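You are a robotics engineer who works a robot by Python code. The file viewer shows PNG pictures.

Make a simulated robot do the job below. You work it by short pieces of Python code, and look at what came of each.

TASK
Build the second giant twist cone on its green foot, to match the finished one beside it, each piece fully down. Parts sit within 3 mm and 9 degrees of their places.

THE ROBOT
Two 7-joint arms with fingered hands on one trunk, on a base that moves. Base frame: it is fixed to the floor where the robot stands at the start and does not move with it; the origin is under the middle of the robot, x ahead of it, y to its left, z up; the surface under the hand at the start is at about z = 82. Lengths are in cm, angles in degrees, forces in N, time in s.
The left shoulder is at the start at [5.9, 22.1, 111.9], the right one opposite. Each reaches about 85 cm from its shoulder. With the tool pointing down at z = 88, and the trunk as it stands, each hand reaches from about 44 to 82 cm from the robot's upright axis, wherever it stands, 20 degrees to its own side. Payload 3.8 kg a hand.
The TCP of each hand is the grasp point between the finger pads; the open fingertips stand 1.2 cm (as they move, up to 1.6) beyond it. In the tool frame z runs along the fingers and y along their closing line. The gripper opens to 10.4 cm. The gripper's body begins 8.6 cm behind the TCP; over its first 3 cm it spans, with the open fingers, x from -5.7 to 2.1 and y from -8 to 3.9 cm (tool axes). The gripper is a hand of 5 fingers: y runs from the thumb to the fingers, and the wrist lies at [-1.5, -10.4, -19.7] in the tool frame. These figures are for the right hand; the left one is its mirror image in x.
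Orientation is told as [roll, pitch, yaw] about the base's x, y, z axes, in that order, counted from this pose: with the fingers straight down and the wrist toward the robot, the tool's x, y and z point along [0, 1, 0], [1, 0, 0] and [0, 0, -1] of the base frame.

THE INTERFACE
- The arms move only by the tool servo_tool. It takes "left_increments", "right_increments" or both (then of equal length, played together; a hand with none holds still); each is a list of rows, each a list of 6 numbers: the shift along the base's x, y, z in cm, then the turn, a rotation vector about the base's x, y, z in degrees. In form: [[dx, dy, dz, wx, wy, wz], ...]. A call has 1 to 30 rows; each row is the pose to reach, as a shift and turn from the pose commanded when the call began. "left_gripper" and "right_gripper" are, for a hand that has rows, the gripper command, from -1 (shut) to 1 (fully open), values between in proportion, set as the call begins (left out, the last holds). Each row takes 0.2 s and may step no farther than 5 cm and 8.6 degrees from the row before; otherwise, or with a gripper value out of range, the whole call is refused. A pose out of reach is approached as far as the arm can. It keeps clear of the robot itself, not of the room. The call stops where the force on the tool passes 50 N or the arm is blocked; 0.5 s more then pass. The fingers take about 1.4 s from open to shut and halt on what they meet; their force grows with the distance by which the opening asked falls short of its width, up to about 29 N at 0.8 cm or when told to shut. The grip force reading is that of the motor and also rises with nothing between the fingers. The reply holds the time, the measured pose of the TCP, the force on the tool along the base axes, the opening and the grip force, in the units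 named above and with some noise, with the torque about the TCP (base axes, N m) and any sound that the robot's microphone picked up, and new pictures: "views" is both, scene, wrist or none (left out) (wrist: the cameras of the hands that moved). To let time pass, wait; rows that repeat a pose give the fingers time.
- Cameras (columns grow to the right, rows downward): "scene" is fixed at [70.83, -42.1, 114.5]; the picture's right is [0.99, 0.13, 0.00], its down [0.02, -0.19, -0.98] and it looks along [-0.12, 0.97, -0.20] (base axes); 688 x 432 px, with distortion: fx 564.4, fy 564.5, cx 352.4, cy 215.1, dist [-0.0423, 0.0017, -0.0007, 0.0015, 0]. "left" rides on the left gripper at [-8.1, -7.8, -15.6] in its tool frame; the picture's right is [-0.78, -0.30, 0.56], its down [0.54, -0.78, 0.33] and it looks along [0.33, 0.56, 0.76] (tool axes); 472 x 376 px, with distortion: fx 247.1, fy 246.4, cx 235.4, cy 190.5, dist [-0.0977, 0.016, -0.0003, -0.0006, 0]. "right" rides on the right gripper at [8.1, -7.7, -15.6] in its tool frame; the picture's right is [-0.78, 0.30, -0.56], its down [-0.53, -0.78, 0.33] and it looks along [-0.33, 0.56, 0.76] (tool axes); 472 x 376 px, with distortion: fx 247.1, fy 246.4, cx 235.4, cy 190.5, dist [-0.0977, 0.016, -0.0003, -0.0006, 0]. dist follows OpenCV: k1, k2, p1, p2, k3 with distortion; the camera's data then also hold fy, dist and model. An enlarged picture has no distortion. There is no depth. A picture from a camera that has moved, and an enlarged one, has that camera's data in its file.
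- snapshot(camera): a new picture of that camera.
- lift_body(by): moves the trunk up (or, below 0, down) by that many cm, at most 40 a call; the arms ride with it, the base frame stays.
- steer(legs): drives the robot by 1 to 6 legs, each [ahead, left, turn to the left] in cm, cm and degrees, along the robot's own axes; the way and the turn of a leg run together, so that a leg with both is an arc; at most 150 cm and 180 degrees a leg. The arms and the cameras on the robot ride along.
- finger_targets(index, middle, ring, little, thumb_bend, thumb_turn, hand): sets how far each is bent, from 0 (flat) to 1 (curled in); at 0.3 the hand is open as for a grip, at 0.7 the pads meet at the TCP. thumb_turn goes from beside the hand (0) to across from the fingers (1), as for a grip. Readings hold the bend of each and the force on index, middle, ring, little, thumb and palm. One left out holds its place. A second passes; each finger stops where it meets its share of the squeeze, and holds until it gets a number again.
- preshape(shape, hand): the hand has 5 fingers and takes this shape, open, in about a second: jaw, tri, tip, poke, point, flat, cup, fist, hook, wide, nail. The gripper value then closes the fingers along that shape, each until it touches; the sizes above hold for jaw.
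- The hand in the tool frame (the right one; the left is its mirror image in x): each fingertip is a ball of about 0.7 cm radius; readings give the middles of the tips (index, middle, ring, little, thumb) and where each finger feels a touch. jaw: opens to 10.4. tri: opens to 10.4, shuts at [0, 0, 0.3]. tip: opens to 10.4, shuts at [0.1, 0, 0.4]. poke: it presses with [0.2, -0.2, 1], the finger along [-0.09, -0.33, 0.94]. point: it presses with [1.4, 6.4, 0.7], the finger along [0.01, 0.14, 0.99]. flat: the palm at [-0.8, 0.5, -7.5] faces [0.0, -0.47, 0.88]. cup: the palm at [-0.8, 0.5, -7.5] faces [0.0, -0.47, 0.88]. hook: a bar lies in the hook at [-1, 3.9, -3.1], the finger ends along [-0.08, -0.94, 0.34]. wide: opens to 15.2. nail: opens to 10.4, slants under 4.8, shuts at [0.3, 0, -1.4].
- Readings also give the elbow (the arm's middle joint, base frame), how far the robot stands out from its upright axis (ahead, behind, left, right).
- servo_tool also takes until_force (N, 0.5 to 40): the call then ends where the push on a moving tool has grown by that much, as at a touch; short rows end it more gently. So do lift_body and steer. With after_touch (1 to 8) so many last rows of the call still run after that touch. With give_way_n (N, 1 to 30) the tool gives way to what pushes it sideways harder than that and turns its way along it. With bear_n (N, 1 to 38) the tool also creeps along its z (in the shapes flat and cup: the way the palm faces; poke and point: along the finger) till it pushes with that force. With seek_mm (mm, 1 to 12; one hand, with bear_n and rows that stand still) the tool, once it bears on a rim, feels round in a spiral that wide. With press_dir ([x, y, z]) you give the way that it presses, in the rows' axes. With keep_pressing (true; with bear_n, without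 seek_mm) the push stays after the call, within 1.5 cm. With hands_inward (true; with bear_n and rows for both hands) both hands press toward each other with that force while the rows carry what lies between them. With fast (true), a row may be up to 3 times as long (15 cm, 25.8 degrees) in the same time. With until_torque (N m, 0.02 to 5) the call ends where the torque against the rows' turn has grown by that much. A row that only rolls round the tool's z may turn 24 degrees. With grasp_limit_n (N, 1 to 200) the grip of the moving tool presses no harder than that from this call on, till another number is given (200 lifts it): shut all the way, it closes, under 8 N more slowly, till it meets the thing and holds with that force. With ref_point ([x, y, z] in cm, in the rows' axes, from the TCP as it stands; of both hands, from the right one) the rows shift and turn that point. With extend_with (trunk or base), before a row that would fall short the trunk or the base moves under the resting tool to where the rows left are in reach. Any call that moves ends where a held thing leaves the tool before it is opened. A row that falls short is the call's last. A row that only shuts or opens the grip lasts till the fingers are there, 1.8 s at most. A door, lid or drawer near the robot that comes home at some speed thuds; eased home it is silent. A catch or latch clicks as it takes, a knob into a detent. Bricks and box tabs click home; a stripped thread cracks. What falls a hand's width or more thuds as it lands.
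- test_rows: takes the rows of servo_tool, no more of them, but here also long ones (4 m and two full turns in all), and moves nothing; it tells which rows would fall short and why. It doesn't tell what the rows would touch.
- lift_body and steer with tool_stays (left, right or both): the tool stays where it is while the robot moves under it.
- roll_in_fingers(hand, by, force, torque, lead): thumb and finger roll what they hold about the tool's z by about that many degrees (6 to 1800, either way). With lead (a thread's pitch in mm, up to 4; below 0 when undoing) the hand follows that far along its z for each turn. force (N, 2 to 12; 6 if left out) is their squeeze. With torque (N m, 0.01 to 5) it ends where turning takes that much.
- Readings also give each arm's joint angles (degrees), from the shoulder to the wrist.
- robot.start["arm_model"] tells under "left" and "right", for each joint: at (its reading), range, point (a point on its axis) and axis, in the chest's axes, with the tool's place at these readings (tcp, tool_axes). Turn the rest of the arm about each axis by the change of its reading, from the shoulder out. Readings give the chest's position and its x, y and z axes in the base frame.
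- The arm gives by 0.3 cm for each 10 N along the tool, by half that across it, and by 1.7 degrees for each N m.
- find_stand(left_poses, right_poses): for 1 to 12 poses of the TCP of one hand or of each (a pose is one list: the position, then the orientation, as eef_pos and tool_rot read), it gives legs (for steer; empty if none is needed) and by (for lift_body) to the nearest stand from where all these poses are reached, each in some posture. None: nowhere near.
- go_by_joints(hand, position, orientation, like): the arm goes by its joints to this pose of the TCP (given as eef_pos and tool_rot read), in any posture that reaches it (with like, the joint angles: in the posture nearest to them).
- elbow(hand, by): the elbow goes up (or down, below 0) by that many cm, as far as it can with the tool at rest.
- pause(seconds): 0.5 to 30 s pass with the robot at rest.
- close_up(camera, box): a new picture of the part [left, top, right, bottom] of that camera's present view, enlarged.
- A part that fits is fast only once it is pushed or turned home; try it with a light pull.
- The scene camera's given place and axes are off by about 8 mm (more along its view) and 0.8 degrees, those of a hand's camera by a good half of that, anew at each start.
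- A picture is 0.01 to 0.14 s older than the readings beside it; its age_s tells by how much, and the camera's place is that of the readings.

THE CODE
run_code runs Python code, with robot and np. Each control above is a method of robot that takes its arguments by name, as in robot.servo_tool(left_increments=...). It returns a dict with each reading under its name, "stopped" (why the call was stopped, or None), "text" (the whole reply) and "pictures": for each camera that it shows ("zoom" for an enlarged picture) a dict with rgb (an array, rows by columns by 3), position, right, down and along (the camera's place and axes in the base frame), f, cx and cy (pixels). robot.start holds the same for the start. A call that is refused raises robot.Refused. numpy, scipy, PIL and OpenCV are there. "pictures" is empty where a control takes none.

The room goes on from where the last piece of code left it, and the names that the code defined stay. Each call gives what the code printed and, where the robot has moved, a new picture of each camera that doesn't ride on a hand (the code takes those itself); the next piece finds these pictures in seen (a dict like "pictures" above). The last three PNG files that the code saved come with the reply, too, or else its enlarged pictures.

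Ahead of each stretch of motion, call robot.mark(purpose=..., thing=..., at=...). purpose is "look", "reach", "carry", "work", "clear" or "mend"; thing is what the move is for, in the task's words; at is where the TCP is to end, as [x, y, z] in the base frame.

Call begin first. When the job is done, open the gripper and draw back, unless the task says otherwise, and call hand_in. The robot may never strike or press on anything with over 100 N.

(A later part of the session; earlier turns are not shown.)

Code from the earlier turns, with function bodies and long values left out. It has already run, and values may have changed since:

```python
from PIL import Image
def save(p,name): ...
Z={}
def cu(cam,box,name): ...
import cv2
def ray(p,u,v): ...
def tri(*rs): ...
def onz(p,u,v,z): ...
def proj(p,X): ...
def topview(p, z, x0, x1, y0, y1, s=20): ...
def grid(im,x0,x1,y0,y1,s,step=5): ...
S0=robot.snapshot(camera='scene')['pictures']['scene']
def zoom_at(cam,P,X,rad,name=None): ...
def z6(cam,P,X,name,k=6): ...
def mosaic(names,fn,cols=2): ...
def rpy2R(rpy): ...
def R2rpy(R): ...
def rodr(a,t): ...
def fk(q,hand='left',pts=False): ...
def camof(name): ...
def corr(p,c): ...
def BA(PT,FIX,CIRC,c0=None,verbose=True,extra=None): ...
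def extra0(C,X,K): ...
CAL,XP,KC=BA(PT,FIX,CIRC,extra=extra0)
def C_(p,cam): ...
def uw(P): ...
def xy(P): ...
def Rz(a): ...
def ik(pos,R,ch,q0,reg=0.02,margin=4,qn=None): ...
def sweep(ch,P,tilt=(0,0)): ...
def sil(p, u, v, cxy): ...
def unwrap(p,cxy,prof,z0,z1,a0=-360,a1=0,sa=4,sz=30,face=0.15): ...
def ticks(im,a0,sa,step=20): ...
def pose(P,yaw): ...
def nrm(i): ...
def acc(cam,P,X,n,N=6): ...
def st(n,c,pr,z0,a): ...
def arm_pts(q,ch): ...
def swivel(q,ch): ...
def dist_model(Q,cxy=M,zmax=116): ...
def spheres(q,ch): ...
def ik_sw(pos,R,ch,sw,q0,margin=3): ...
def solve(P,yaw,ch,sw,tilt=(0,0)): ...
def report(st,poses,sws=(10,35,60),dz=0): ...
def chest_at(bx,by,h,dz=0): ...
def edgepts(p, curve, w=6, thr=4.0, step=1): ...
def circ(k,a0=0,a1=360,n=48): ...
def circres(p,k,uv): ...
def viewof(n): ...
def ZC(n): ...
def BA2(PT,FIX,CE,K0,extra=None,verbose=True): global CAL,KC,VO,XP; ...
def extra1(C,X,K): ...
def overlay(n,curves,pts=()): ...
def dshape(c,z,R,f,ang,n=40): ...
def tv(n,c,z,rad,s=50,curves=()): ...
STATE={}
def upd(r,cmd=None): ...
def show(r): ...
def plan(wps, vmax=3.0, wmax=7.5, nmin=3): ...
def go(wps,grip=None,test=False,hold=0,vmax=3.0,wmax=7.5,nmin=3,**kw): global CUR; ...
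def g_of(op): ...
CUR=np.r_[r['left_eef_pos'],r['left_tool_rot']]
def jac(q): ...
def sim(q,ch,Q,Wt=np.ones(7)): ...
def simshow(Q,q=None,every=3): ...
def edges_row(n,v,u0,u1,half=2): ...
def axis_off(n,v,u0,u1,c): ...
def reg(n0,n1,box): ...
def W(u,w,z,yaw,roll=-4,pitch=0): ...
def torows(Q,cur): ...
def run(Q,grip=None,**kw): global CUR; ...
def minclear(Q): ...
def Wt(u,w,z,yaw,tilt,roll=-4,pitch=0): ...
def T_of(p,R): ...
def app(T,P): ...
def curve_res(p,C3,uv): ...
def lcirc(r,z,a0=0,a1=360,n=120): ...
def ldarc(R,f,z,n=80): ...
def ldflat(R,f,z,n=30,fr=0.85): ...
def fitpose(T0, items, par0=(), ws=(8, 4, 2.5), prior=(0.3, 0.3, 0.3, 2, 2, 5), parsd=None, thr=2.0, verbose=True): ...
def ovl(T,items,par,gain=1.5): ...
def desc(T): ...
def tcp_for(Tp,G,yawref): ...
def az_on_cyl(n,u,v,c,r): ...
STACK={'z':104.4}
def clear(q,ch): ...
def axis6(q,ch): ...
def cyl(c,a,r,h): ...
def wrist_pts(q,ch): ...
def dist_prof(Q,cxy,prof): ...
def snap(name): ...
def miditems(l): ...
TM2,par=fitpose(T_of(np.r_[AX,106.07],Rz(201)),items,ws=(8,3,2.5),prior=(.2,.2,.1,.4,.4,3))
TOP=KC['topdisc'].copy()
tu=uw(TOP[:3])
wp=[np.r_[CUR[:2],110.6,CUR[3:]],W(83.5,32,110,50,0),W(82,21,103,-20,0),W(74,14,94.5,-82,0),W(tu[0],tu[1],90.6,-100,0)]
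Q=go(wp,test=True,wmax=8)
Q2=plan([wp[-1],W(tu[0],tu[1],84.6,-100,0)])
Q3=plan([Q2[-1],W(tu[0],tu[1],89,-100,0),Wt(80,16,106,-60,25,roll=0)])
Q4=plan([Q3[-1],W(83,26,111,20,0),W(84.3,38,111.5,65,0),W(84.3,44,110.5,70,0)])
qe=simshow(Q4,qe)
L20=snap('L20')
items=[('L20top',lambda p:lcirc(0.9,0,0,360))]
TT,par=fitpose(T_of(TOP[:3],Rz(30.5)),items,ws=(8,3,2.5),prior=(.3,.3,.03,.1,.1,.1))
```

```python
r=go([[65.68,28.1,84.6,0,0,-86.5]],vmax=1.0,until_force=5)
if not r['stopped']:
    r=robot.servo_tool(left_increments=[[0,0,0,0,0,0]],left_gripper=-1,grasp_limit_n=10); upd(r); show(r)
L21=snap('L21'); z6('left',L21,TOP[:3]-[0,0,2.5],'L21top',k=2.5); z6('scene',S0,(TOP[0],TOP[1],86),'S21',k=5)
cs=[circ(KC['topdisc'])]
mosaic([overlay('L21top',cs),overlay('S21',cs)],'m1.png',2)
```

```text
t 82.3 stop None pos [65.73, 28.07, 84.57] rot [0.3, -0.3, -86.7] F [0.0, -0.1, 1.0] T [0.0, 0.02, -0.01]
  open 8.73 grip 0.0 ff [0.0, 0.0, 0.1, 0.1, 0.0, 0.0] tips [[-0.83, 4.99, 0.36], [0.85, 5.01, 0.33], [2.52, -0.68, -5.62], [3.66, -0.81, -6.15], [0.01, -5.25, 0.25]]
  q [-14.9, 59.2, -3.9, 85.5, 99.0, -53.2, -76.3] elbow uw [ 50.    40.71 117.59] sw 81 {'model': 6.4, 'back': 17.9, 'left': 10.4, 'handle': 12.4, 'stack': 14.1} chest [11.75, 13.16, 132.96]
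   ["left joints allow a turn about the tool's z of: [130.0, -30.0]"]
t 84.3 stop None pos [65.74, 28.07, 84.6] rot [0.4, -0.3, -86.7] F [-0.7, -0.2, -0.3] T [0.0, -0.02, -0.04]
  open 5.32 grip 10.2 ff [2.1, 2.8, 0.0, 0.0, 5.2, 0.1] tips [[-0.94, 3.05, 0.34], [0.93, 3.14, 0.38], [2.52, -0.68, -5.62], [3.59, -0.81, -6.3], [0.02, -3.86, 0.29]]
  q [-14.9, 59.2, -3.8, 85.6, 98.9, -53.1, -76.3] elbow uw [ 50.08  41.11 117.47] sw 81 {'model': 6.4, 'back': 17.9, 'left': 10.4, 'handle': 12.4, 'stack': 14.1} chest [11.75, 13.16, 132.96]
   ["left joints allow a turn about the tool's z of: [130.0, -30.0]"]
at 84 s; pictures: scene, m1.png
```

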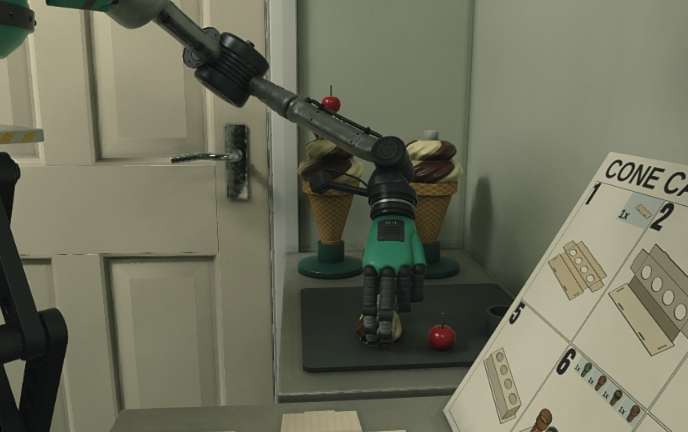

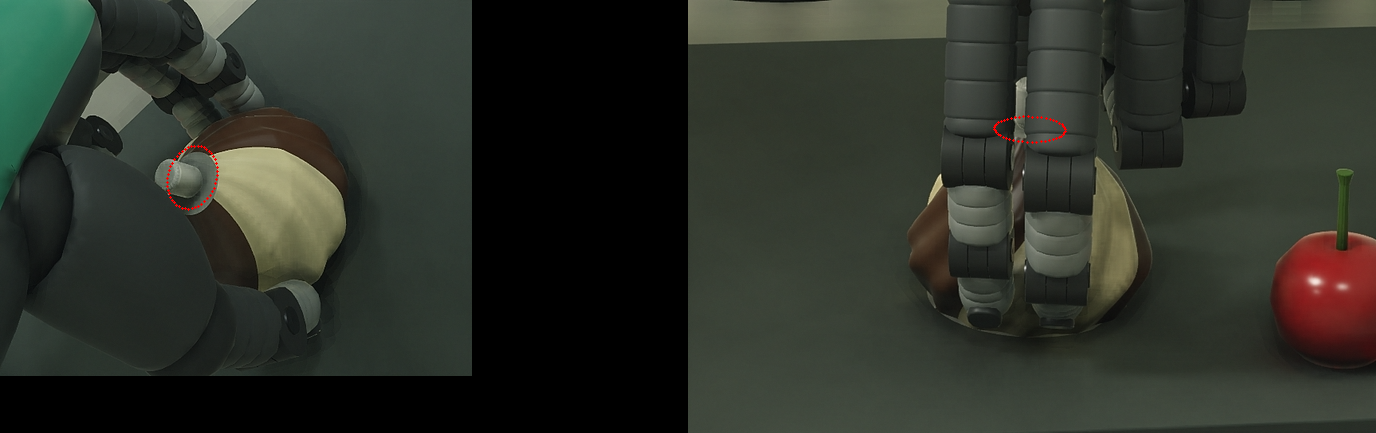

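```python
robot.mark(purpose='carry',thing='top swirl onto the middle swirl',at=[71.6,62.5,107.8])
Q=plan([CUR,np.r_[CUR[:2],88,CUR[3:]],Wt(74,13.5,98,-88,10,roll=0),Wt(81,16,106,-58,26,roll=0)],wmax=8); print(len(Q),minclear(Q))
r=run(Q)
```

```text
13 {'model': 3.7, 'back': 7.8, 'left': 6.2, 'handle': 12.6, 'stack': 10.9}
t 87.4 stop None pos [75.03, 34.51, 106.22] rot [-18.8, -17.9, -41.9] F [-0.5, -0.5, -0.5] T [0.05, 0.01, 0.01]
  open 5.14 grip 10.3 ff [4.2, 5.2, 0.0, 0.1, 9.9, 0.1] tips [[-0.84, 2.95, 0.37], [0.92, 3.12, 0.34], [2.49, -0.51, -6.62], [3.7, -0.44, -7.03], [-0.02, -3.74, 0.3]]
  q [-35.5, 60.6, 40.5, 89.1, 115.7, -55.0, -42.2] elbow uw [ 48.15  45.01 121.82] sw 72 {'model': 3.8, 'back': 7.8, 'left': 6.3, 'handle': 13.6, 'stack': 11.1} chest [11.76, 13.16, 133.01]
   ["left joints allow a turn about the tool's z of: [90.0, -210.0]"]
at 87 s; pictures: scene
```

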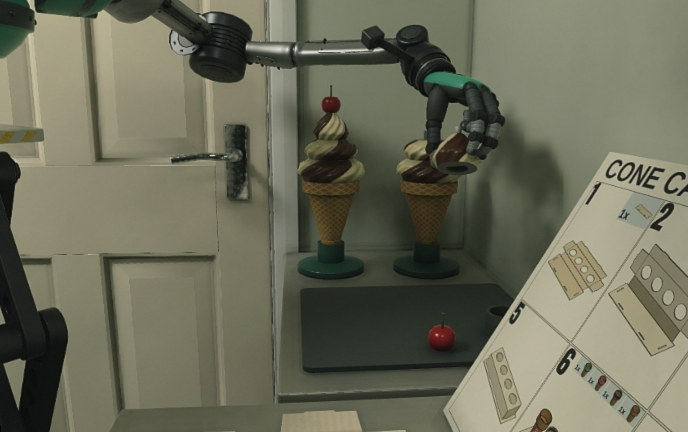

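```python
L22=snap('L22'); Tn=T_of(STATE['p'],STATE['R']); c=app(Tn,[0,-0.3,0.5])[0]
z=z6('scene',S0,c,'S22'); z6('left',L22,app(Tn,[0,-0.3,-0.5])[0],'L22top',k=2.5)
mosaic([np.clip(z['rgb']*2.0,0,255).astype(np.uint8),'L22top'],'m1.png',2)
```

```text
at 87 s; pictures: m1.png
```

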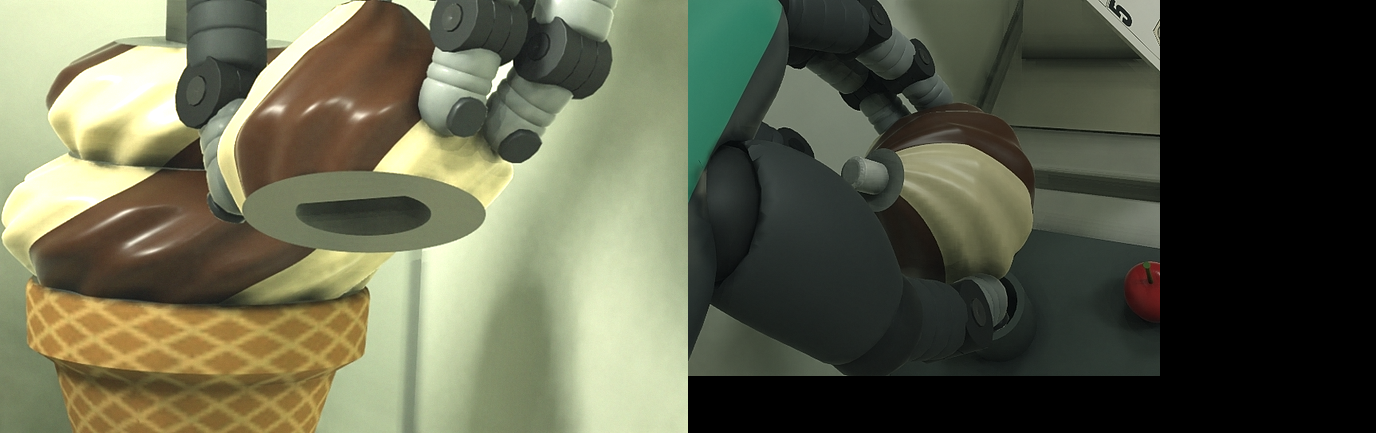

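```python
Tg=T_of([65.74,28.07,84.6],rpy2R([0.4,-0.3,-86.7])); G0=np.linalg.inv(Tg)@T_of(TOP[:3],Rz(210.5)); T0=Tn@G0
items=[('S22',lambda p:lcirc(p[0],-p[1])),('S22',lambda p:ldarc(p[2],p[3],-p[1])),('S22',lambda p:ldflat(p[2],p[3],-p[1])),('L22top',lambda p:lcirc(0.9,0,-20,200))]
items[3]=('L22top',lambda p:lcirc(0.9,0))
T1,par=fitpose(T0,items,[2.65,4.6,1.45,0.9],ws=(18,10,5,2.5),prior=(.5,.5,.3,5,5,5),parsd=np.array([.1,.03,.1,.1]))
GT=np.linalg.inv(Tn)@T1; print(desc(np.linalg.inv(G0)@GT)); print(desc(GT), app(GT,[0,0,-4.6])); TP=par
mosaic(ovl(T1,items,par),'m1.png',2)
```

```text
dx [-0.22 -0.02 -0.08 -0.71 -1.02 -1.66  2.59  4.66  1.44  0.86] sd [0.01 0.01 0.02 0.17 0.2  2.32 0.01 0.02 0.01 0.03]
[('S22', 60, 0.24), ('S22', 40, 0.25), ('S22', 15, 0.02), ('L22top', 41, 0.46)]
pos [-0.22 -0.02 -0.08] flat -1.7 tilt(x,y) [-1.    0.72]
pos [ 0.14 -0.24 -2.82] flat 154.4 tilt(x,y) [1.62 0.48] [[ 0.01 -0.28  1.78]]
at 87 s; pictures: m1.png
```

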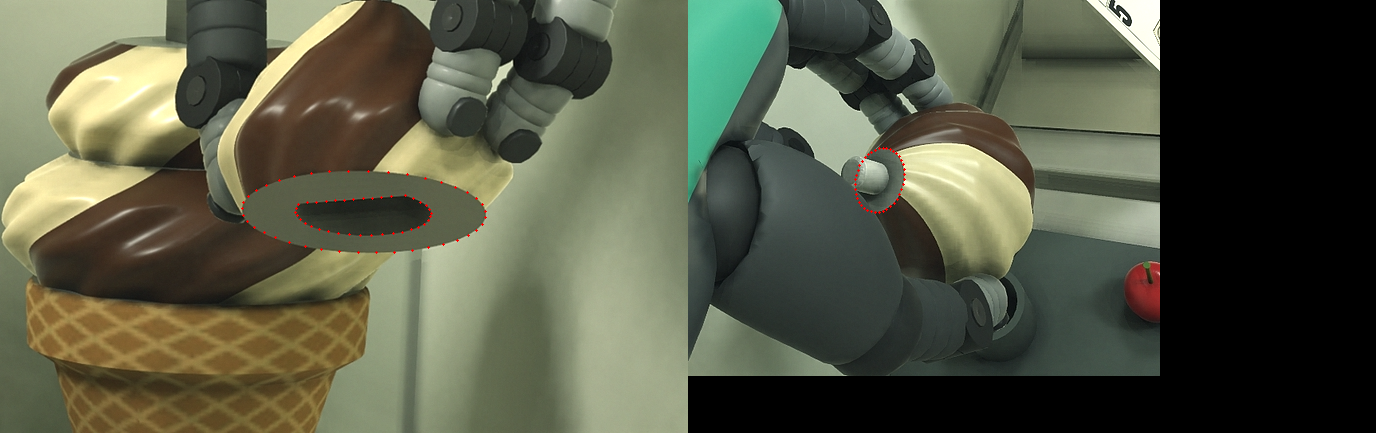

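```python
SP=xy((75.5,20.5,0))[:2]
sd=tcp_for(T_of(np.r_[SP,87.5],Rz(245)),GT,-50); print(sd)
Qa=plan([CUR,Wt(77,19,96,-62,6,roll=0),sd+[0,0,2.0,0,0,0]],wmax=8); Qb=plan([Qa[-1],sd+[0,0,-0.1,0,0,0]],vmax=0.6)
qe=simshow(np.vstack([Qa,Qb]))
Qc=plan([Qb[-1],np.r_[SP,85.6,0,0,0],np.r_[SP,85.6,0,0,60],np.r_[SP,84.6,0,0,110]],wmax=8); qe=simshow(Qc,qe,every=5)
Qd=plan([Qc[-1],np.r_[SP,88,0,0,110],W(80,27,105,78,0),W(83.5,37,111,58,0),W(84.3,44,110.5,53,0)]); qe=simshow(Qd,qe)
```

```text
[ 68.75  37.32  84.68   1.62  -0.48 -50.55]
0 [ 80.5  16.3 105.2] -56 [-37, 60, 41, 90, 114, -54, -42] e 0.0 sw 73 {'model': 3.8, 'back': 8.3, 'left': 6.1, 'handle': 13.6, 'stack': 11.0}
3 [77.6 18.5 98.1] -61 [-46, 60, 39, 97, 100, -48, -40] e 0.0 sw 81 {'model': 4.2, 'back': 11.5, 'left': 4.8, 'handle': 14.0, 'stack': 11.0}
6 [75.8 20.  89.7] -64 [-45, 61, 25, 95, 93, -37, -43] e 0.0 sw 89 {'model': 3.8, 'back': 13.5, 'left': 5.2, 'handle': 13.6, 'stack': 9.9}
9 [75.6 20.2 86.5] -64 [-41, 61, 18, 91, 93, -34, -46] e 0.0 sw 90 {'model': 3.6, 'back': 13.9, 'left': 5.8, 'handle': 12.9, 'stack': 9.3}
12 [75.6 20.2 85.1] -64 [-37, 60, 15, 89, 93, -33, -48] e 0.0 sw 90 {'model': 3.2, 'back': 13.9, 'left': 6.3, 'handle': 12.4, 'stack': 8.7}
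14 [75.6 20.2 84.6] -64 [-36, 59, 13, 88, 93, -33, -49] e 0.0 sw 89 {'model': 3.1, 'back': 13.9, 'left': 6.5, 'handle': 12.2, 'stack': 8.6}
0 [75.6 20.3 84.7] -62 [-38, 60, 14, 89, 91, -31, -44] e 0.0 sw 91 {'model': 3.3, 'back': 13.8, 'left': 6.3, 'handle': 12.4, 'stack': 9.0}
5 [75.5 20.5 85.5] -26 [-35, 42, 21, 102, 36, -41, 19] e 0.0 sw 69 {'model': 7.2, 'back': 14.2, 'left': 7.3, 'handle': 8.0, 'stack': 13.5}
10 [75.5 20.5 85.6] 12 [-21, 23, 21, 105, 0, -66, 52] e 0.0 sw 39 {'model': 13.3, 'back': 15.3, 'left': 14.9, 'handle': 10.1, 'stack': 16.2}
15 [75.5 20.5 85.6] 51 [-6, 13, 20, 98, -22, -88, 77] e 0.0 sw 18 {'model': 14.4, 'back': 16.7, 'left': 23.3, 'handle': 17.8, 'stack': 18.3}
20 [75.5 20.5 84.8] 89 [11, 9, 25, 80, -33, -104, 102] e 0.0 sw 4 {'model': 15.0, 'back': 10.0, 'left': 30.1, 'handle': 25.2, 'stack': 19.3}
22 [75.5 20.5 84.6] 96 [15, 8, 27, 76, -34, -106, 108] e 0.0 sw 1 {'model': 15.4, 'back': 8.9, 'left': 30.1, 'handle': 26.4, 'stack': 19.3}
0 [75.5 20.5 85.6] 96 [15, 8, 27, 78, -34, -108, 107] e 0.0 sw 1 {'model': 15.7, 'back': 8.9, 'left': 30.1, 'handle': 26.3, 'stack': 19.2}
3 [76.2 21.3 93.4] 94 [18, 6, 31, 89, -43, -114, 93] e 0.0 sw -4 {'model': 14.3, 'back': 8.6, 'left': 30.1, 'handle': 28.0, 'stack': 18.6}
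6 [ 78.8  24.8 101.8] 84 [22, 10, 35, 98, -47, -114, 71] e 0.0 sw -5 {'model': 12.2, 'back': 7.5, 'left': 27.8, 'handle': 28.0, 'stack': 17.5}
9 [ 81.3  30.  107.9] 71 [22, 19, 39, 102, -39, -113, 52] e 0.0 sw 0 {'model': 12.0, 'back': 7.3, 'left': 21.7, 'handle': 24.7, 'stack': 15.2}
12 [ 83.7  38.1 111. ] 57 [20, 28, 50, 100, -26, -105, 34] e 0.0 sw 2 {'model': 12.8, 'back': 7.5, 'left': 13.2, 'handle': 20.8, 'stack': 12.4}
15 [ 84.3  44.  110.5] 53 [18, 31, 58, 96, -20, -99, 27] e 0.0 sw 1 {'model': 9.2, 'back': 7.8, 'left': 7.1, 'handle': 18.7, 'stack': 10.7}
at 87 s; pictures: none, as the robot has not moved
```

```python
robot.mark(purpose='mend',thing='top swirl set down for a new grip',at=[float(v) for v in sd[:3]])
r=run(Qa)
r=run(Qb,until_force=3)
r=robot.servo_tool(left_increments=[[0,0,0,0,0,0]],left_gripper=g_of(9.6)); upd(r); show(r)
L23=snap('L23'); z6('left',L23,np.r_[SP,85.5],'L23top',k=2.5); z6('scene',S0,np.r_[SP,86],'S23',k=6)
items=[('L23top',lambda p:lcirc(0.9,0,0,360))]
TT,par=fitpose(T_of(np.r_[SP,87.5],Rz(245)),items,ws=(10,4,2.5),prior=(.3,.3,.03,.1,.1,.1)); print(desc(TT),SP)
mosaic(ovl(TT,items,par)+[overlay('S23',[app(TT,lcirc(0.9,0,n=30))])],'m1.png',2)
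```

```text
t 89.7 stop None pos [68.8, 37.45, 86.72] rot [1.8, -0.4, -50.6] F [-0.2, -0.4, 0.1] T [0.01, 0.0, 0.0]
  open 5.1 grip 10.1 ff [4.7, 5.2, 0.0, 0.1, 10.3, 0.1] tips [[-0.84, 2.95, 0.37], [0.92, 3.12, 0.34], [2.49, -0.51, -6.62], [3.7, -0.44, -7.03], [-0.02, -3.74, 0.3]]
  q [-42.2, 60.9, 19.6, 92.2, 92.7, -33.7, -45.7] elbow uw [ 46.86  45.62 120.73] sw 90 {'model': 3.7, 'back': 13.9, 'left': 5.6, 'handle': 13.0, 'stack': 9.4} chest [11.76, 13.17, 132.82]
   ["left joints allow a turn about the tool's z of: [140.0, -10.0]"]
t 91.2 stop None pos [68.81, 37.37, 84.67] rot [1.8, -0.4, -50.6] F [0.6, -0.1, 0.2] T [0.0, 0.01, -0.03]
  open 5.1 grip 10.0 ff [4.7, 5.3, 0.0, 0.1, 10.3, 0.0] tips [[-0.84, 2.95, 0.37], [0.92, 3.12, 0.34], [2.49, -0.51, -6.62], [3.7, -0.44, -7.03], [-0.02, -3.74, 0.3]]
  q [-37.4, 59.5, 14.4, 88.7, 93.2, -32.8, -48.7] elbow uw [ 46.57  45.13 119.76] sw 90 {'model': 3.1, 'back': 13.9, 'left': 6.3, 'handle': 12.1, 'stack': 8.6} chest [11.74, 13.17, 132.82]
   ["left joints allow a turn about the tool's z of: [140.0, -10.0]"]
t 93.0 stop None pos [68.82, 37.38, 84.64] rot [1.8, -0.4, -50.6] F [-0.9, -0.6, 0.1] T [0.01, -0.02, 0.03]
  open 9.59 grip 0.1 ff [0.1, 0.0, 0.0, 0.0, 0.1, 0.0] tips [[-0.77, 5.1, 0.52], [0.88, 5.54, 0.44], [2.48, -0.72, -5.56], [3.74, -0.77, -6.16], [0.0, -5.63, 0.25]]
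  q [-37.2, 59.5, 14.3, 88.6, 93.2, -32.8, -48.8] elbow uw [ 46.73  44.95 120.1 ] sw 90 {'model': 3.1, 'back': 13.8, 'left': 6.3, 'handle': 12.1, 'stack': 8.6} chest [11.74, 13.17, 132.82]
   ["left joints allow a turn about the tool's z of: [140.0, -10.0]"]
dx [-0.11 -0.07 -0.    0.   -0.   -0.  ] sd [0.02 0.03 0.03 0.1  0.1  0.1 ]
[('L23top', 38, 0.13)]
pos [68.62 37.69 87.5 ] flat -115.0 tilt(x,y) [-0.  0.] [68.63 37.56]
at 93 s; pictures: scene, m1.png
```

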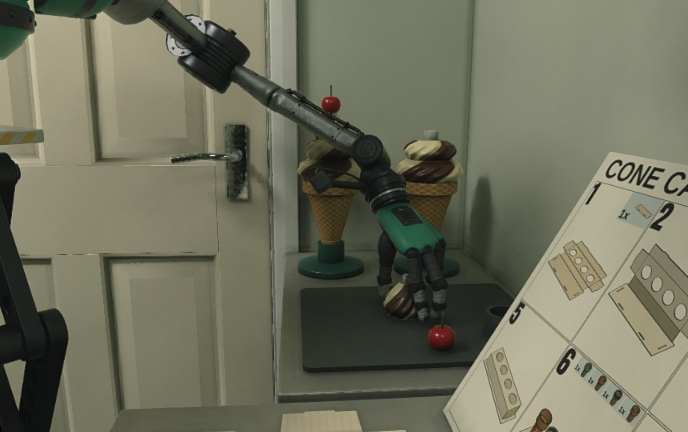

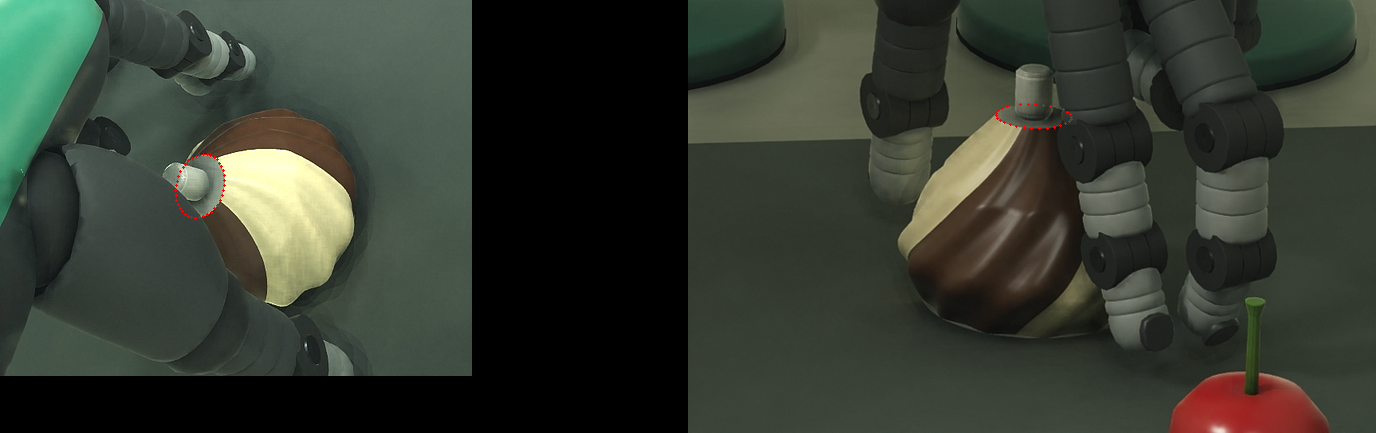

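```python
SP=TT[:2,3].copy(); yg=110.0
gp=SP+0.25*np.array([np.cos(np.radians(yg)),np.sin(np.radians(yg))])
robot.mark(purpose='mend',thing='top swirl gripped anew',at=[float(gp[0]),float(gp[1]),84.6])
Q=plan([CUR,np.r_[SP,85.4,0,0,-15],np.r_[SP,85.4,0,0,70],np.r_[gp,84.6,0,0,yg]],wmax=8); print(len(Q),robot.test_rows(left_increments=torows(Q,CUR))['text'])
r=run(Q)
```

```text
23 every row is in reach
left fingertips at the last pose, as now bent (base frame): [[67.6, 43.0, 84.2], [65.8, 42.8, 84.3], [66.5, 36.5, 90.3], [65.4, 36.0, 90.9], [70.5, 32.7, 84.4]]
t 98.0 stop None pos [68.63, 37.89, 84.63] rot [0.0, 0.2, 110.0] F [1.2, 0.3, -0.1] T [0.01, 0.04, 0.04]
  open 9.59 grip 0.2 ff [0.0, 0.0, 0.0, 0.0, 0.0, 0.0] tips [[-0.77, 5.1, 0.52], [0.88, 5.54, 0.44], [2.48, -0.77, -5.48], [3.74, -0.77, -6.16], [0.0, -5.63, 0.25]]
  q [13.4, 10.3, 25.3, 76.9, -30.9, -107.1, 109.0] elbow uw [ 43.99  20.63 105.81] sw 4 {'model': 15.0, 'back': 8.9, 'left': 30.1, 'handle': 25.3, 'stack': 18.8} chest [11.76, 13.16, 132.9]
   ["left joints allow a turn about the tool's z of: [140.0, -90.0]"]
at 98 s; pictures: scene
```

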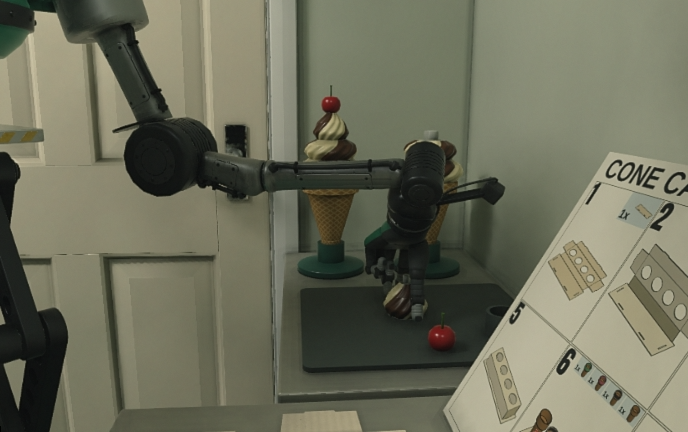

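```python
L24=snap('L24'); z6('left',L24,np.r_[SP,85.5],'L24top',k=2.5); z6('scene',S0,np.r_[SP,86],'S24',k=6)
items=[('L24top',lambda p:lcirc(0.9,0,0,360))]
TT2,par=fitpose(TT,items,ws=(10,4,2.5),prior=(.3,.3,.03,.1,.1,.1)); print(desc(TT2),SP)
mosaic(ovl(TT2,items,par)+[overlay('S24',[app(TT,lcirc(0.9,0,n=30))])],'m1.png',2)
```

```text
dx [ 0.04 -0.13  0.    0.    0.    0.  ] sd [0.01 0.03 0.03 0.1  0.1  0.1 ]
[('L24top', 39, 0.14)]
pos [68.48 37.71 87.5 ] flat -115.0 tilt(x,y) [-0.  0.] [68.62 37.69]
at 98 s; pictures: m1.png
```

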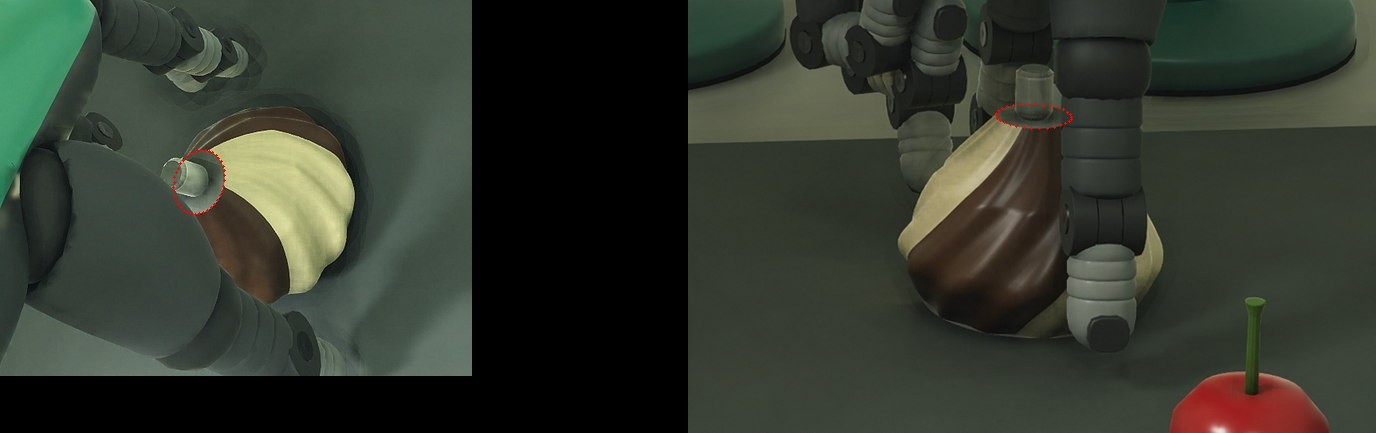

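```python
r=robot.servo_tool(left_increments=[[0,0,0,0,0,0]],left_gripper=-1,grasp_limit_n=10); upd(r); show(r)
AX2=TM2[:2,3].copy()
GT=np.linalg.inv(T_of(STATE['p'],STATE['R']))@T_of(np.r_[STATE['p'][:2]-0.27*STATE['R'][:2,1],87.45],Rz(245))
tgt=tcp_for(T_of(np.r_[AX2,106.07+4.6],Rz(201)),GT,66); hv=tgt+[0,0,2.45,0,0,0]; print(tgt)
wp=[np.r_[CUR[:2],87.5,CUR[3:]],W(79,23,97,72,0),W(82,28,107.5,57,0),W(83.8,37,111,53,0),hv]
Q=go(wp,test=True); qe=simshow(Q)
```

```text
t 100.4 stop None pos [68.63, 37.87, 84.63] rot [0.0, 0.2, 109.9] F [0.5, 0.4, 0.3] T [0.01, -0.01, 0.02]
  open 6.26 grip 10.4 ff [0.0, 7.1, 0.1, 0.0, 6.5, 0.0] tips [[-0.78, 4.61, 0.62], [0.85, 3.48, 0.4], [2.52, -0.7, -6.09], [3.65, -0.76, -6.62], [-0.09, -3.15, 0.37]]
  q [13.3, 10.3, 25.2, 77.0, -31.0, -107.1, 109.0] elbow uw [ 43.99  20.63 105.81] sw 4 {'model': 14.9, 'back': 9.0, 'left': 30.1, 'handle': 25.2, 'stack': 18.9} chest [11.76, 13.16, 132.9]
   ["left joints allow a turn about the tool's z of: [140.0, -90.0]"]
[ 71.72  62.74 107.85   0.     0.2   65.9 ]
18 rows: every row is in reach
left fingertips at the last pose, as now bent (base frame): [[74.4, 66.7, 109.8], [72.4, 66.3, 110.0], [69.2, 63.2, 116.5], [68.2, 63.5, 117.0], [70.5, 59.8, 110.1]]
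0 [75.5 20.9 85.5] 96 [13, 10, 25, 78, -31, -109, 108] e 0.0 sw 4 {'model': 15.3, 'back': 8.9, 'left': 30.1, 'handle': 25.2, 'stack': 18.8}
3 [76.8 21.5 92.2] 87 [11, 14, 23, 90, -30, -114, 95] e 0.0 sw 10 {'model': 14.1, 'back': 8.9, 'left': 28.6, 'handle': 23.2, 'stack': 17.9}
6 [79.7 23.8 99.5] 68 [9, 23, 25, 101, -22, -113, 75] e 0.0 sw 18 {'model': 12.6, 'back': 9.4, 'left': 24.6, 'handle': 19.5, 'stack': 16.8}
9 [ 81.8  27.2 106.7] 58 [9, 31, 30, 105, -15, -114, 61] e 0.0 sw 21 {'model': 13.4, 'back': 9.3, 'left': 22.0, 'handle': 17.4, 'stack': 16.2}
12 [ 83.2  33.7 110.5] 54 [7, 36, 41, 104, -8, -111, 51] e 0.0 sw 22 {'model': 11.1, 'back': 8.7, 'left': 17.4, 'handle': 15.2, 'stack': 13.9}
15 [ 84.3  41.6 110.8] 52 [3, 40, 52, 98, -4, -104, 42] e 0.0 sw 21 {'model': 7.6, 'back': 7.9, 'left': 9.5, 'handle': 13.5, 'stack': 11.3}
17 [ 84.4  44.3 110.3] 52 [2, 40, 55, 95, -3, -101, 40] e 0.0 sw 20 {'model': 6.1, 'back': 7.8, 'left': 6.8, 'handle': 13.0, 'stack': 10.5}
at 100 s; pictures: scene
```

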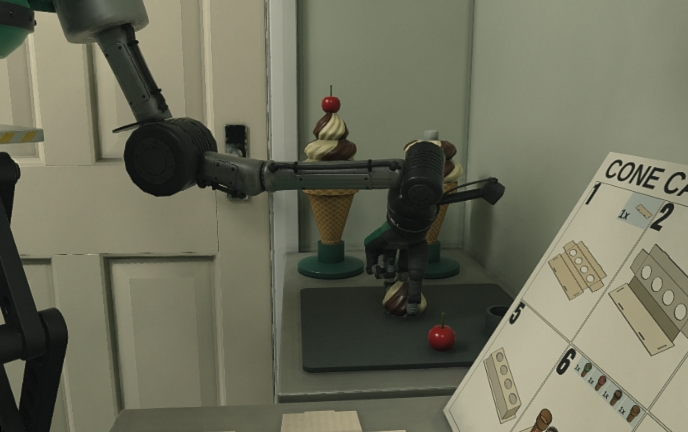

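```python
print(STATE['r']['text'])
L25=snap('L25'); z6('left',L25,np.r_[SP,86]+[0,2,0],'L25top',k=2.2); z6('scene',S0,np.r_[SP,87],'S25',k=5)
mosaic([np.clip(Z[n]['rgb']*1.7,0,255).astype(np.uint8) for n in ('L25top','S25')],'m1.png',2)
```

```text
time: 100.4
left_eef_pos: [68.63, 37.87, 84.63]
left_tool_rot: [0.0, 0.2, 109.9]
left_wrist_force: [0.5, 0.4, 0.3]
left_mean force: [-0.09, -0.13, -0.01]
left_wrist_torque: [0.01, -0.01, 0.02]
left_opening: 6.26
left_gripper_force: 10.4
left_shape: tri
left_bend: [0.38, 0.48, 0.99, 1.0, 0.5, 1.0]
left_finger forces: [0.0, 7.1, 0.1, 0.0, 6.5, 0.0]
left_fingertips: [[-0.78, 4.61, 0.62], [0.85, 3.48, 0.4], [2.52, -0.7, -6.09], [3.65, -0.76, -6.62], [-0.09, -3.15, 0.37]]
left_touch: [-, [0.82, 3.13, 0.32], -, -, [0.03, -2.63, 0.07]]
left_joint angles: [13.3, 10.3, 25.2, 77.0, -31.0, -107.1, 109.0]
left_elbow: [37.96, 30.33, 105.81]
right_eef_pos: [60.07, -8.62, 130.36]
right_tool_rot: [-0.2, 0.2, -32.0]
right_wrist_force: [1.0, 0.2, 0.4]
right_mean force: [0.04, 0.0, 0.12]
right_wrist_torque: [0.02, 0.02, -0.02]
right_opening: 10.35
right_gripper_force: 0.0
right_shape: jaw
right_bend: [0.3, 0.3, 0.3, 0.3, 0.3, 0.97]
right_finger forces: [0.0, 0.0, 0.1, 0.0, 0.1, 0.1]
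right_fingertips: [[0.57, 5.79, 0.34], [-1.11, 5.92, 0.41], [-2.85, 5.92, 0.02], [-4.34, 5.67, -1.95], [-0.06, -5.94, 0.19]]
right_joint angles: [109.3, 10.5, -83.4, 83.5, -108.0, 91.0, -108.2]
right_elbow: [25.74, -24.46, 142.74]
left joints allow a turn about the tool's z of: [140.0, -90.0]
trunk travel left (down, up): [-39.9, 5.7]
robot x, y, heading: [14.18, 11.96, -32.1]
stands out: [57.4, 37.9, 55.9, 36.0]
chest position: [11.76, 13.16, 132.9]
chest axes: [[0.848, -0.5299, -0.01], [0.5299, 0.8481, -0.0001], [0.0085, -0.0052, 1.0]]
at 100 s; pictures: m1.png
```

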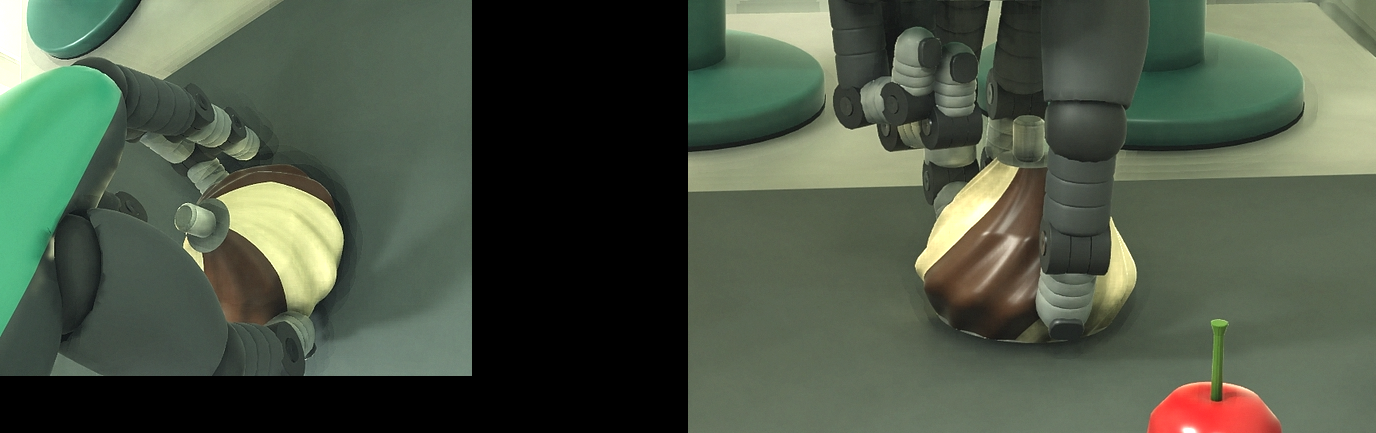

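```python
r=robot.servo_tool(left_increments=[[0,0,0,0,0,0]]*2,left_gripper=-1,grasp_limit_n=12); upd(r); show(r); print(r['left_bend'])
```

```text
t 101.0 stop None pos [68.62, 37.87, 84.64] rot [0.0, 0.2, 109.9] F [0.2, 0.4, -0.6] T [0.0, 0.04, 0.03]
  open 6.16 grip 11.8 ff [0.1, 9.3, 0.0, 0.0, 8.5, 0.1] tips [[-0.82, 4.39, 0.59], [0.85, 3.48, 0.4], [2.6, -0.64, -6.52], [3.67, -0.66, -6.96], [-0.09, -3.14, 0.24]]
  q [13.3, 10.3, 25.2, 77.0, -31.0, -107.1, 109.0] elbow uw [ 43.99  20.63 105.81] sw 4 {'model': 14.9, 'back': 9.0, 'left': 30.1, 'handle': 25.2, 'stack': 18.9} chest [11.76, 13.15, 132.9]
   ["left joints allow a turn about the tool's z of: [140.0, -90.0]"]
[0.4, 0.48, 1.0, 1.0, 0.51, 1.0]
at 101 s; pictures: scene
```

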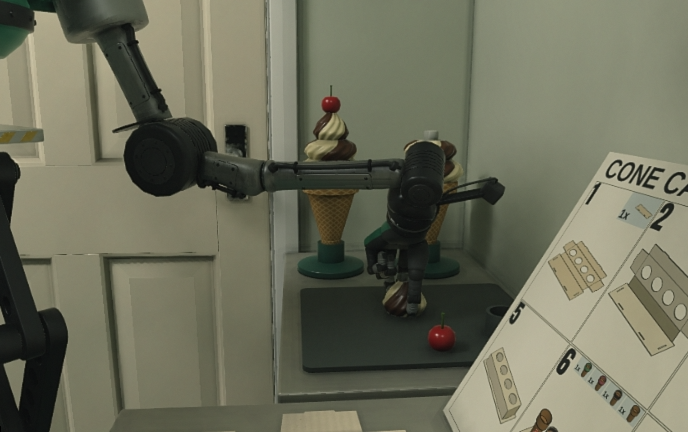

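```python
r=robot.pause(seconds=2); upd(r); show(r); print(r['left_bend'], r.get('left_touch'))
```

```text
t 103.0 stop None pos [68.63, 37.87, 84.64] rot [0.0, 0.2, 109.9] F [-0.2, -0.5, 0.0] T [0.0, -0.01, -0.02]
  open 6.14 grip 12.2 ff [0.0, 9.2, 0.1, 0.1, 8.7, 0.1] tips [[-0.82, 4.39, 0.59], [0.85, 3.48, 0.4], [2.46, -0.52, -6.53], [3.67, -0.66, -6.96], [-0.09, -3.14, 0.24]]
  q [13.3, 10.3, 25.2, 77.0, -31.0, -107.1, 109.0] elbow uw [ 43.99  20.63 105.81] sw 4 {'model': 14.9, 'back': 9.0, 'left': 30.1, 'handle': 25.2, 'stack': 18.9} chest [11.76, 13.15, 132.9]
[0.4, 0.48, 1.0, 1.0, 0.51, 1.0] [None, [0.82, 3.11, 0.33], None, None, [-0.12, -2.59, 0.14]]
at 103 s; pictures: scene
```

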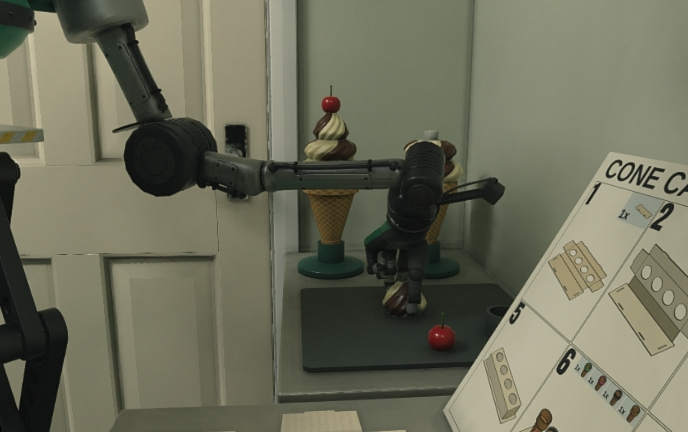

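```python
r=robot.finger_targets(index=0.56,hand='left'); upd(r); show(r); print(r['left_bend'], r.get('left_touch'))
L26=snap('L26'); z6('left',L26,np.r_[SP,85.5],'L26top',k=2.2); z6('scene',S0,np.r_[SP,86],'S26',k=6)
mosaic([np.clip(Z[n]['rgb']*1.7,0,255).astype(np.uint8) for n in ('L26top','S26')],'m1.png',2)
```

```text
t 103.9 stop None pos [68.63, 37.86, 84.64] rot [0.0, 0.2, 109.9] F [0.4, -0.1, 0.0] T [-0.02, -0.01, -0.03]
  open 5.44 grip 8.0 ff [1.6, 6.9, 0.0, 0.1, 8.1, 0.0] tips [[-0.74, 3.83, 0.68], [0.85, 3.48, 0.4], [2.5, -0.36, -6.45], [3.67, -0.66, -6.96], [0.05, -3.08, 0.32]]
  q [13.3, 10.3, 25.2, 77.0, -31.0, -107.1, 109.0] elbow uw [ 43.99  20.63 105.81] sw 4 {'model': 15.0, 'back': 9.0, 'left': 30.1, 'handle': 25.2, 'stack': 18.9} chest [11.76, 13.15, 132.9]
[0.44, 0.48, 1.0, 1.0, 0.52, 1.0] [[-0.51, 3.19, 0.75], [0.81, 3.15, 0.36], None, None, [-0.04, -2.53, 0.13]]
at 104 s; pictures: scene, m1.png
```

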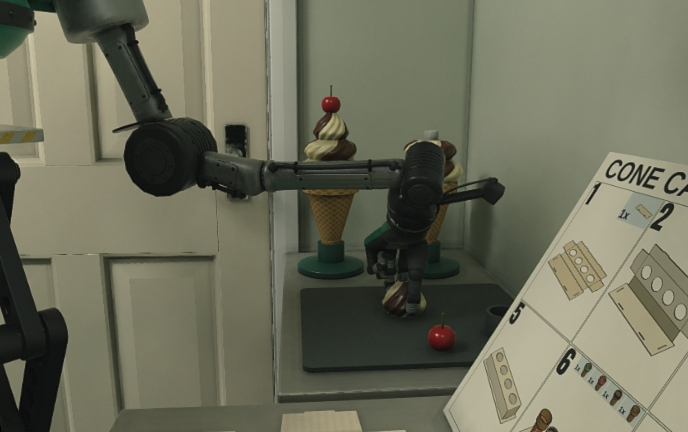

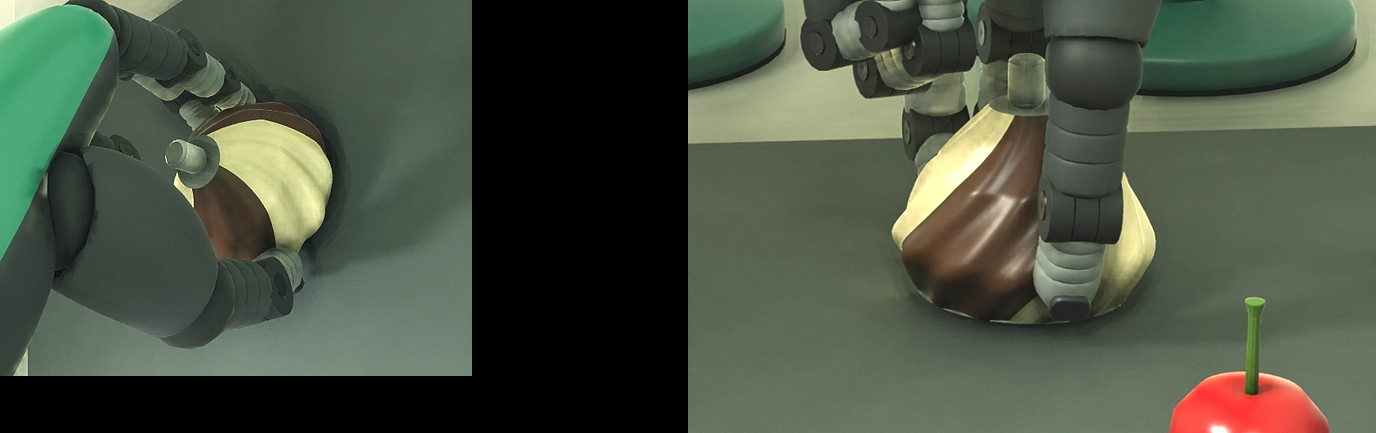

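```python
Tn=T_of(STATE['p'],STATE['R']); T0=T_of(np.r_[68.4,38.35,87.55],Rz(245))
items=[('L26top',lambda p:lcirc(0.9,0)),('S26',lambda p:lcirc(2.6,-4.63,-30,75)),('S26',lambda p:lcirc(0.9,0,-60,60))]
T1,par=fitpose(T0,items,ws=(10,5,2.5),prior=(.5,.5,.2,3,3,.1)); print(desc(T1),app(T1,[0,0,-4.63]))
mosaic(ovl(T1,items,par),'m1.png',2)
GT=np.linalg.inv(Tn)@T1
tgt=tcp_for(T_of(np.r_[AX2,106.07+4.63],Rz(201)),GT,66); hv=tgt+[0,0,2.6,0,0,0]; print(tgt)
```

```text
dx [ 0.02 -0.07  0.08 -2.39  2.76  0.  ] sd [0.01 0.02 0.01 0.98 0.68 0.1 ]
[('L26top', 51, 0.5), ('S26', 44, 0.61), ('S26', 59, 0.31)]
pos [68.33 38.36 87.63] flat -115.1 tilt(x,y) [ 1.   -3.51] [[68.25 38.65 83.01]]
[ 71.39  61.75 107.75   0.26   3.84  65.91]
at 104 s; pictures: m1.png
```

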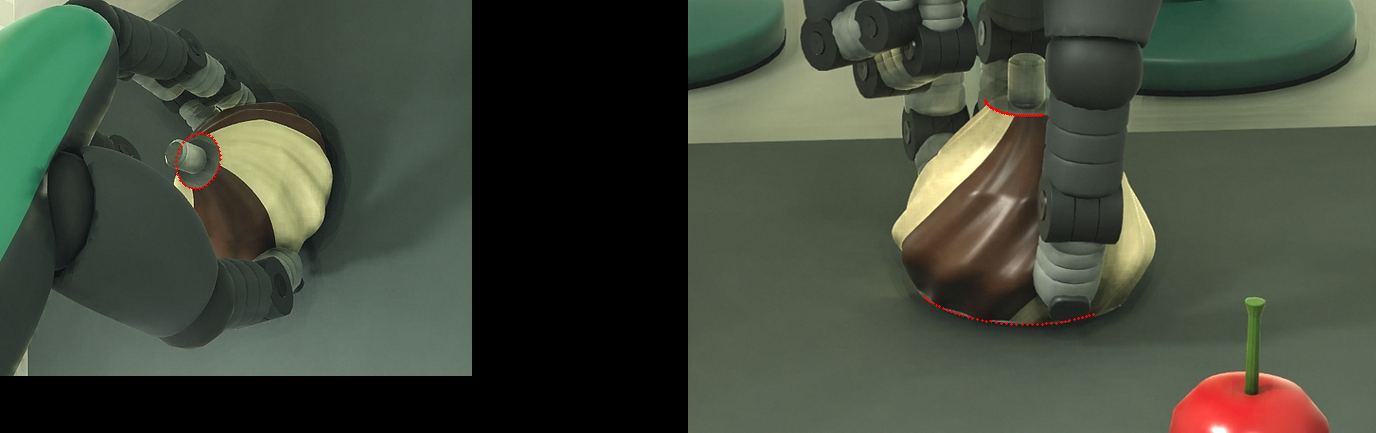

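```python
robot.mark(purpose='carry',thing='top swirl onto the middle swirl',at=[float(v) for v in tgt[:3]])
hv=np.array([71.4,61.85,110.4,0.2,2.5,66])
wp=[np.r_[CUR[:2],87.5,CUR[3:]],W(79,23,97,72,0),W(82,28,107.5,57,0,1),W(83.5,37,111.2,53,0,2),hv]
Q=go(wp,test=True); print(minclear(Q))
r=run(Q)
```

```text
18 rows: every row is in reach
left fingertips at the last pose, as now bent (base frame): [[73.6, 65.0, 109.6], [72.0, 65.4, 110.0], [69.1, 62.8, 117.0], [68.0, 63.1, 117.5], [70.2, 59.1, 110.3]]
{'model': 6.5, 'back': 7.8, 'left': 7.5, 'handle': 13.3, 'stack': 10.8}
t 108.1 stop None pos [71.44, 61.86, 110.52] rot [0.1, 2.3, 66.1] F [0.0, -0.1, 0.0] T [0.01, 0.05, 0.03]
  open 5.41 grip 8.6 ff [1.5, 6.8, 0.1, 0.0, 8.0, 0.0] tips [[-0.74, 3.83, 0.68], [0.93, 3.59, 0.41], [2.5, -0.36, -6.45], [3.67, -0.66, -6.96], [0.05, -3.08, 0.32]]
  q [22.9, 29.4, 59.5, 95.8, -24.0, -100.1, 21.9] elbow uw [ 52.1   26.72 111.13] sw -6 {'model': 10.1, 'back': 7.9, 'left': 7.4, 'handle': 20.8, 'stack': 10.9} chest [11.77, 13.16, 132.88]
   ["left joints allow a turn about the tool's z of: [140.0, -100.0]"]
at 108 s; pictures: scene
```

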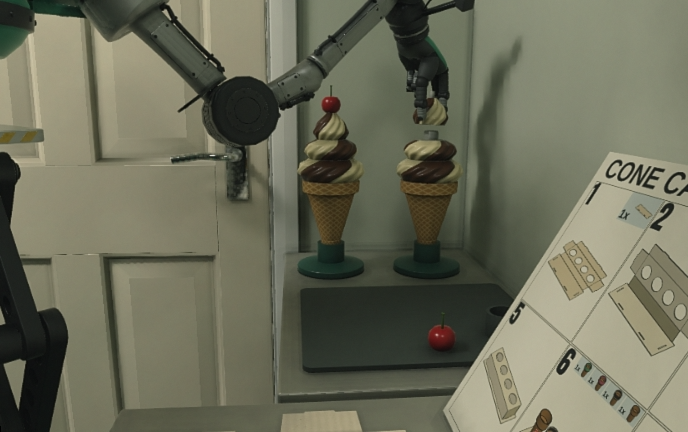

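```python
L27=snap('L27'); Tn=T_of(STATE['p'],STATE['R']); T0=Tn@GT; print(desc(T0))
z6('left',L27,app(T0,[0,0,-3])[0],'L27top',k=2.5); z6('scene',S0,(71.6,62.5,109.5),'S27')
items=[('L27top',lambda p:lcirc(0.9,0)),('S27',lambda p:lcirc(2.6,-4.63,-20,160)),('S27',lambda p:lcirc(0.9,0,-20,160))]
bi=[('L27top',lambda p:lcirc(2.7,0,0,360)),('S27',lambda p:lcirc(2.7,0,-25,160))]
mosaic(ovl(T0,items,par)+ovl(TM2,bi,par),'m1.png',2)
Image.fromarray(cv2.resize(np.clip(Z['S27']['rgb'][30:400,190:520]*1.7,0,255).astype(np.uint8),None,fx=2.5,fy=2.5,interpolation=cv2.INTER_CUBIC)).save('m2.png')
```

```text
pos [ 71.62  62.53 113.49] flat -158.8 tilt(x,y) [-0.77 -1.35]
at 108 s; pictures: m1.png, m2.png
```

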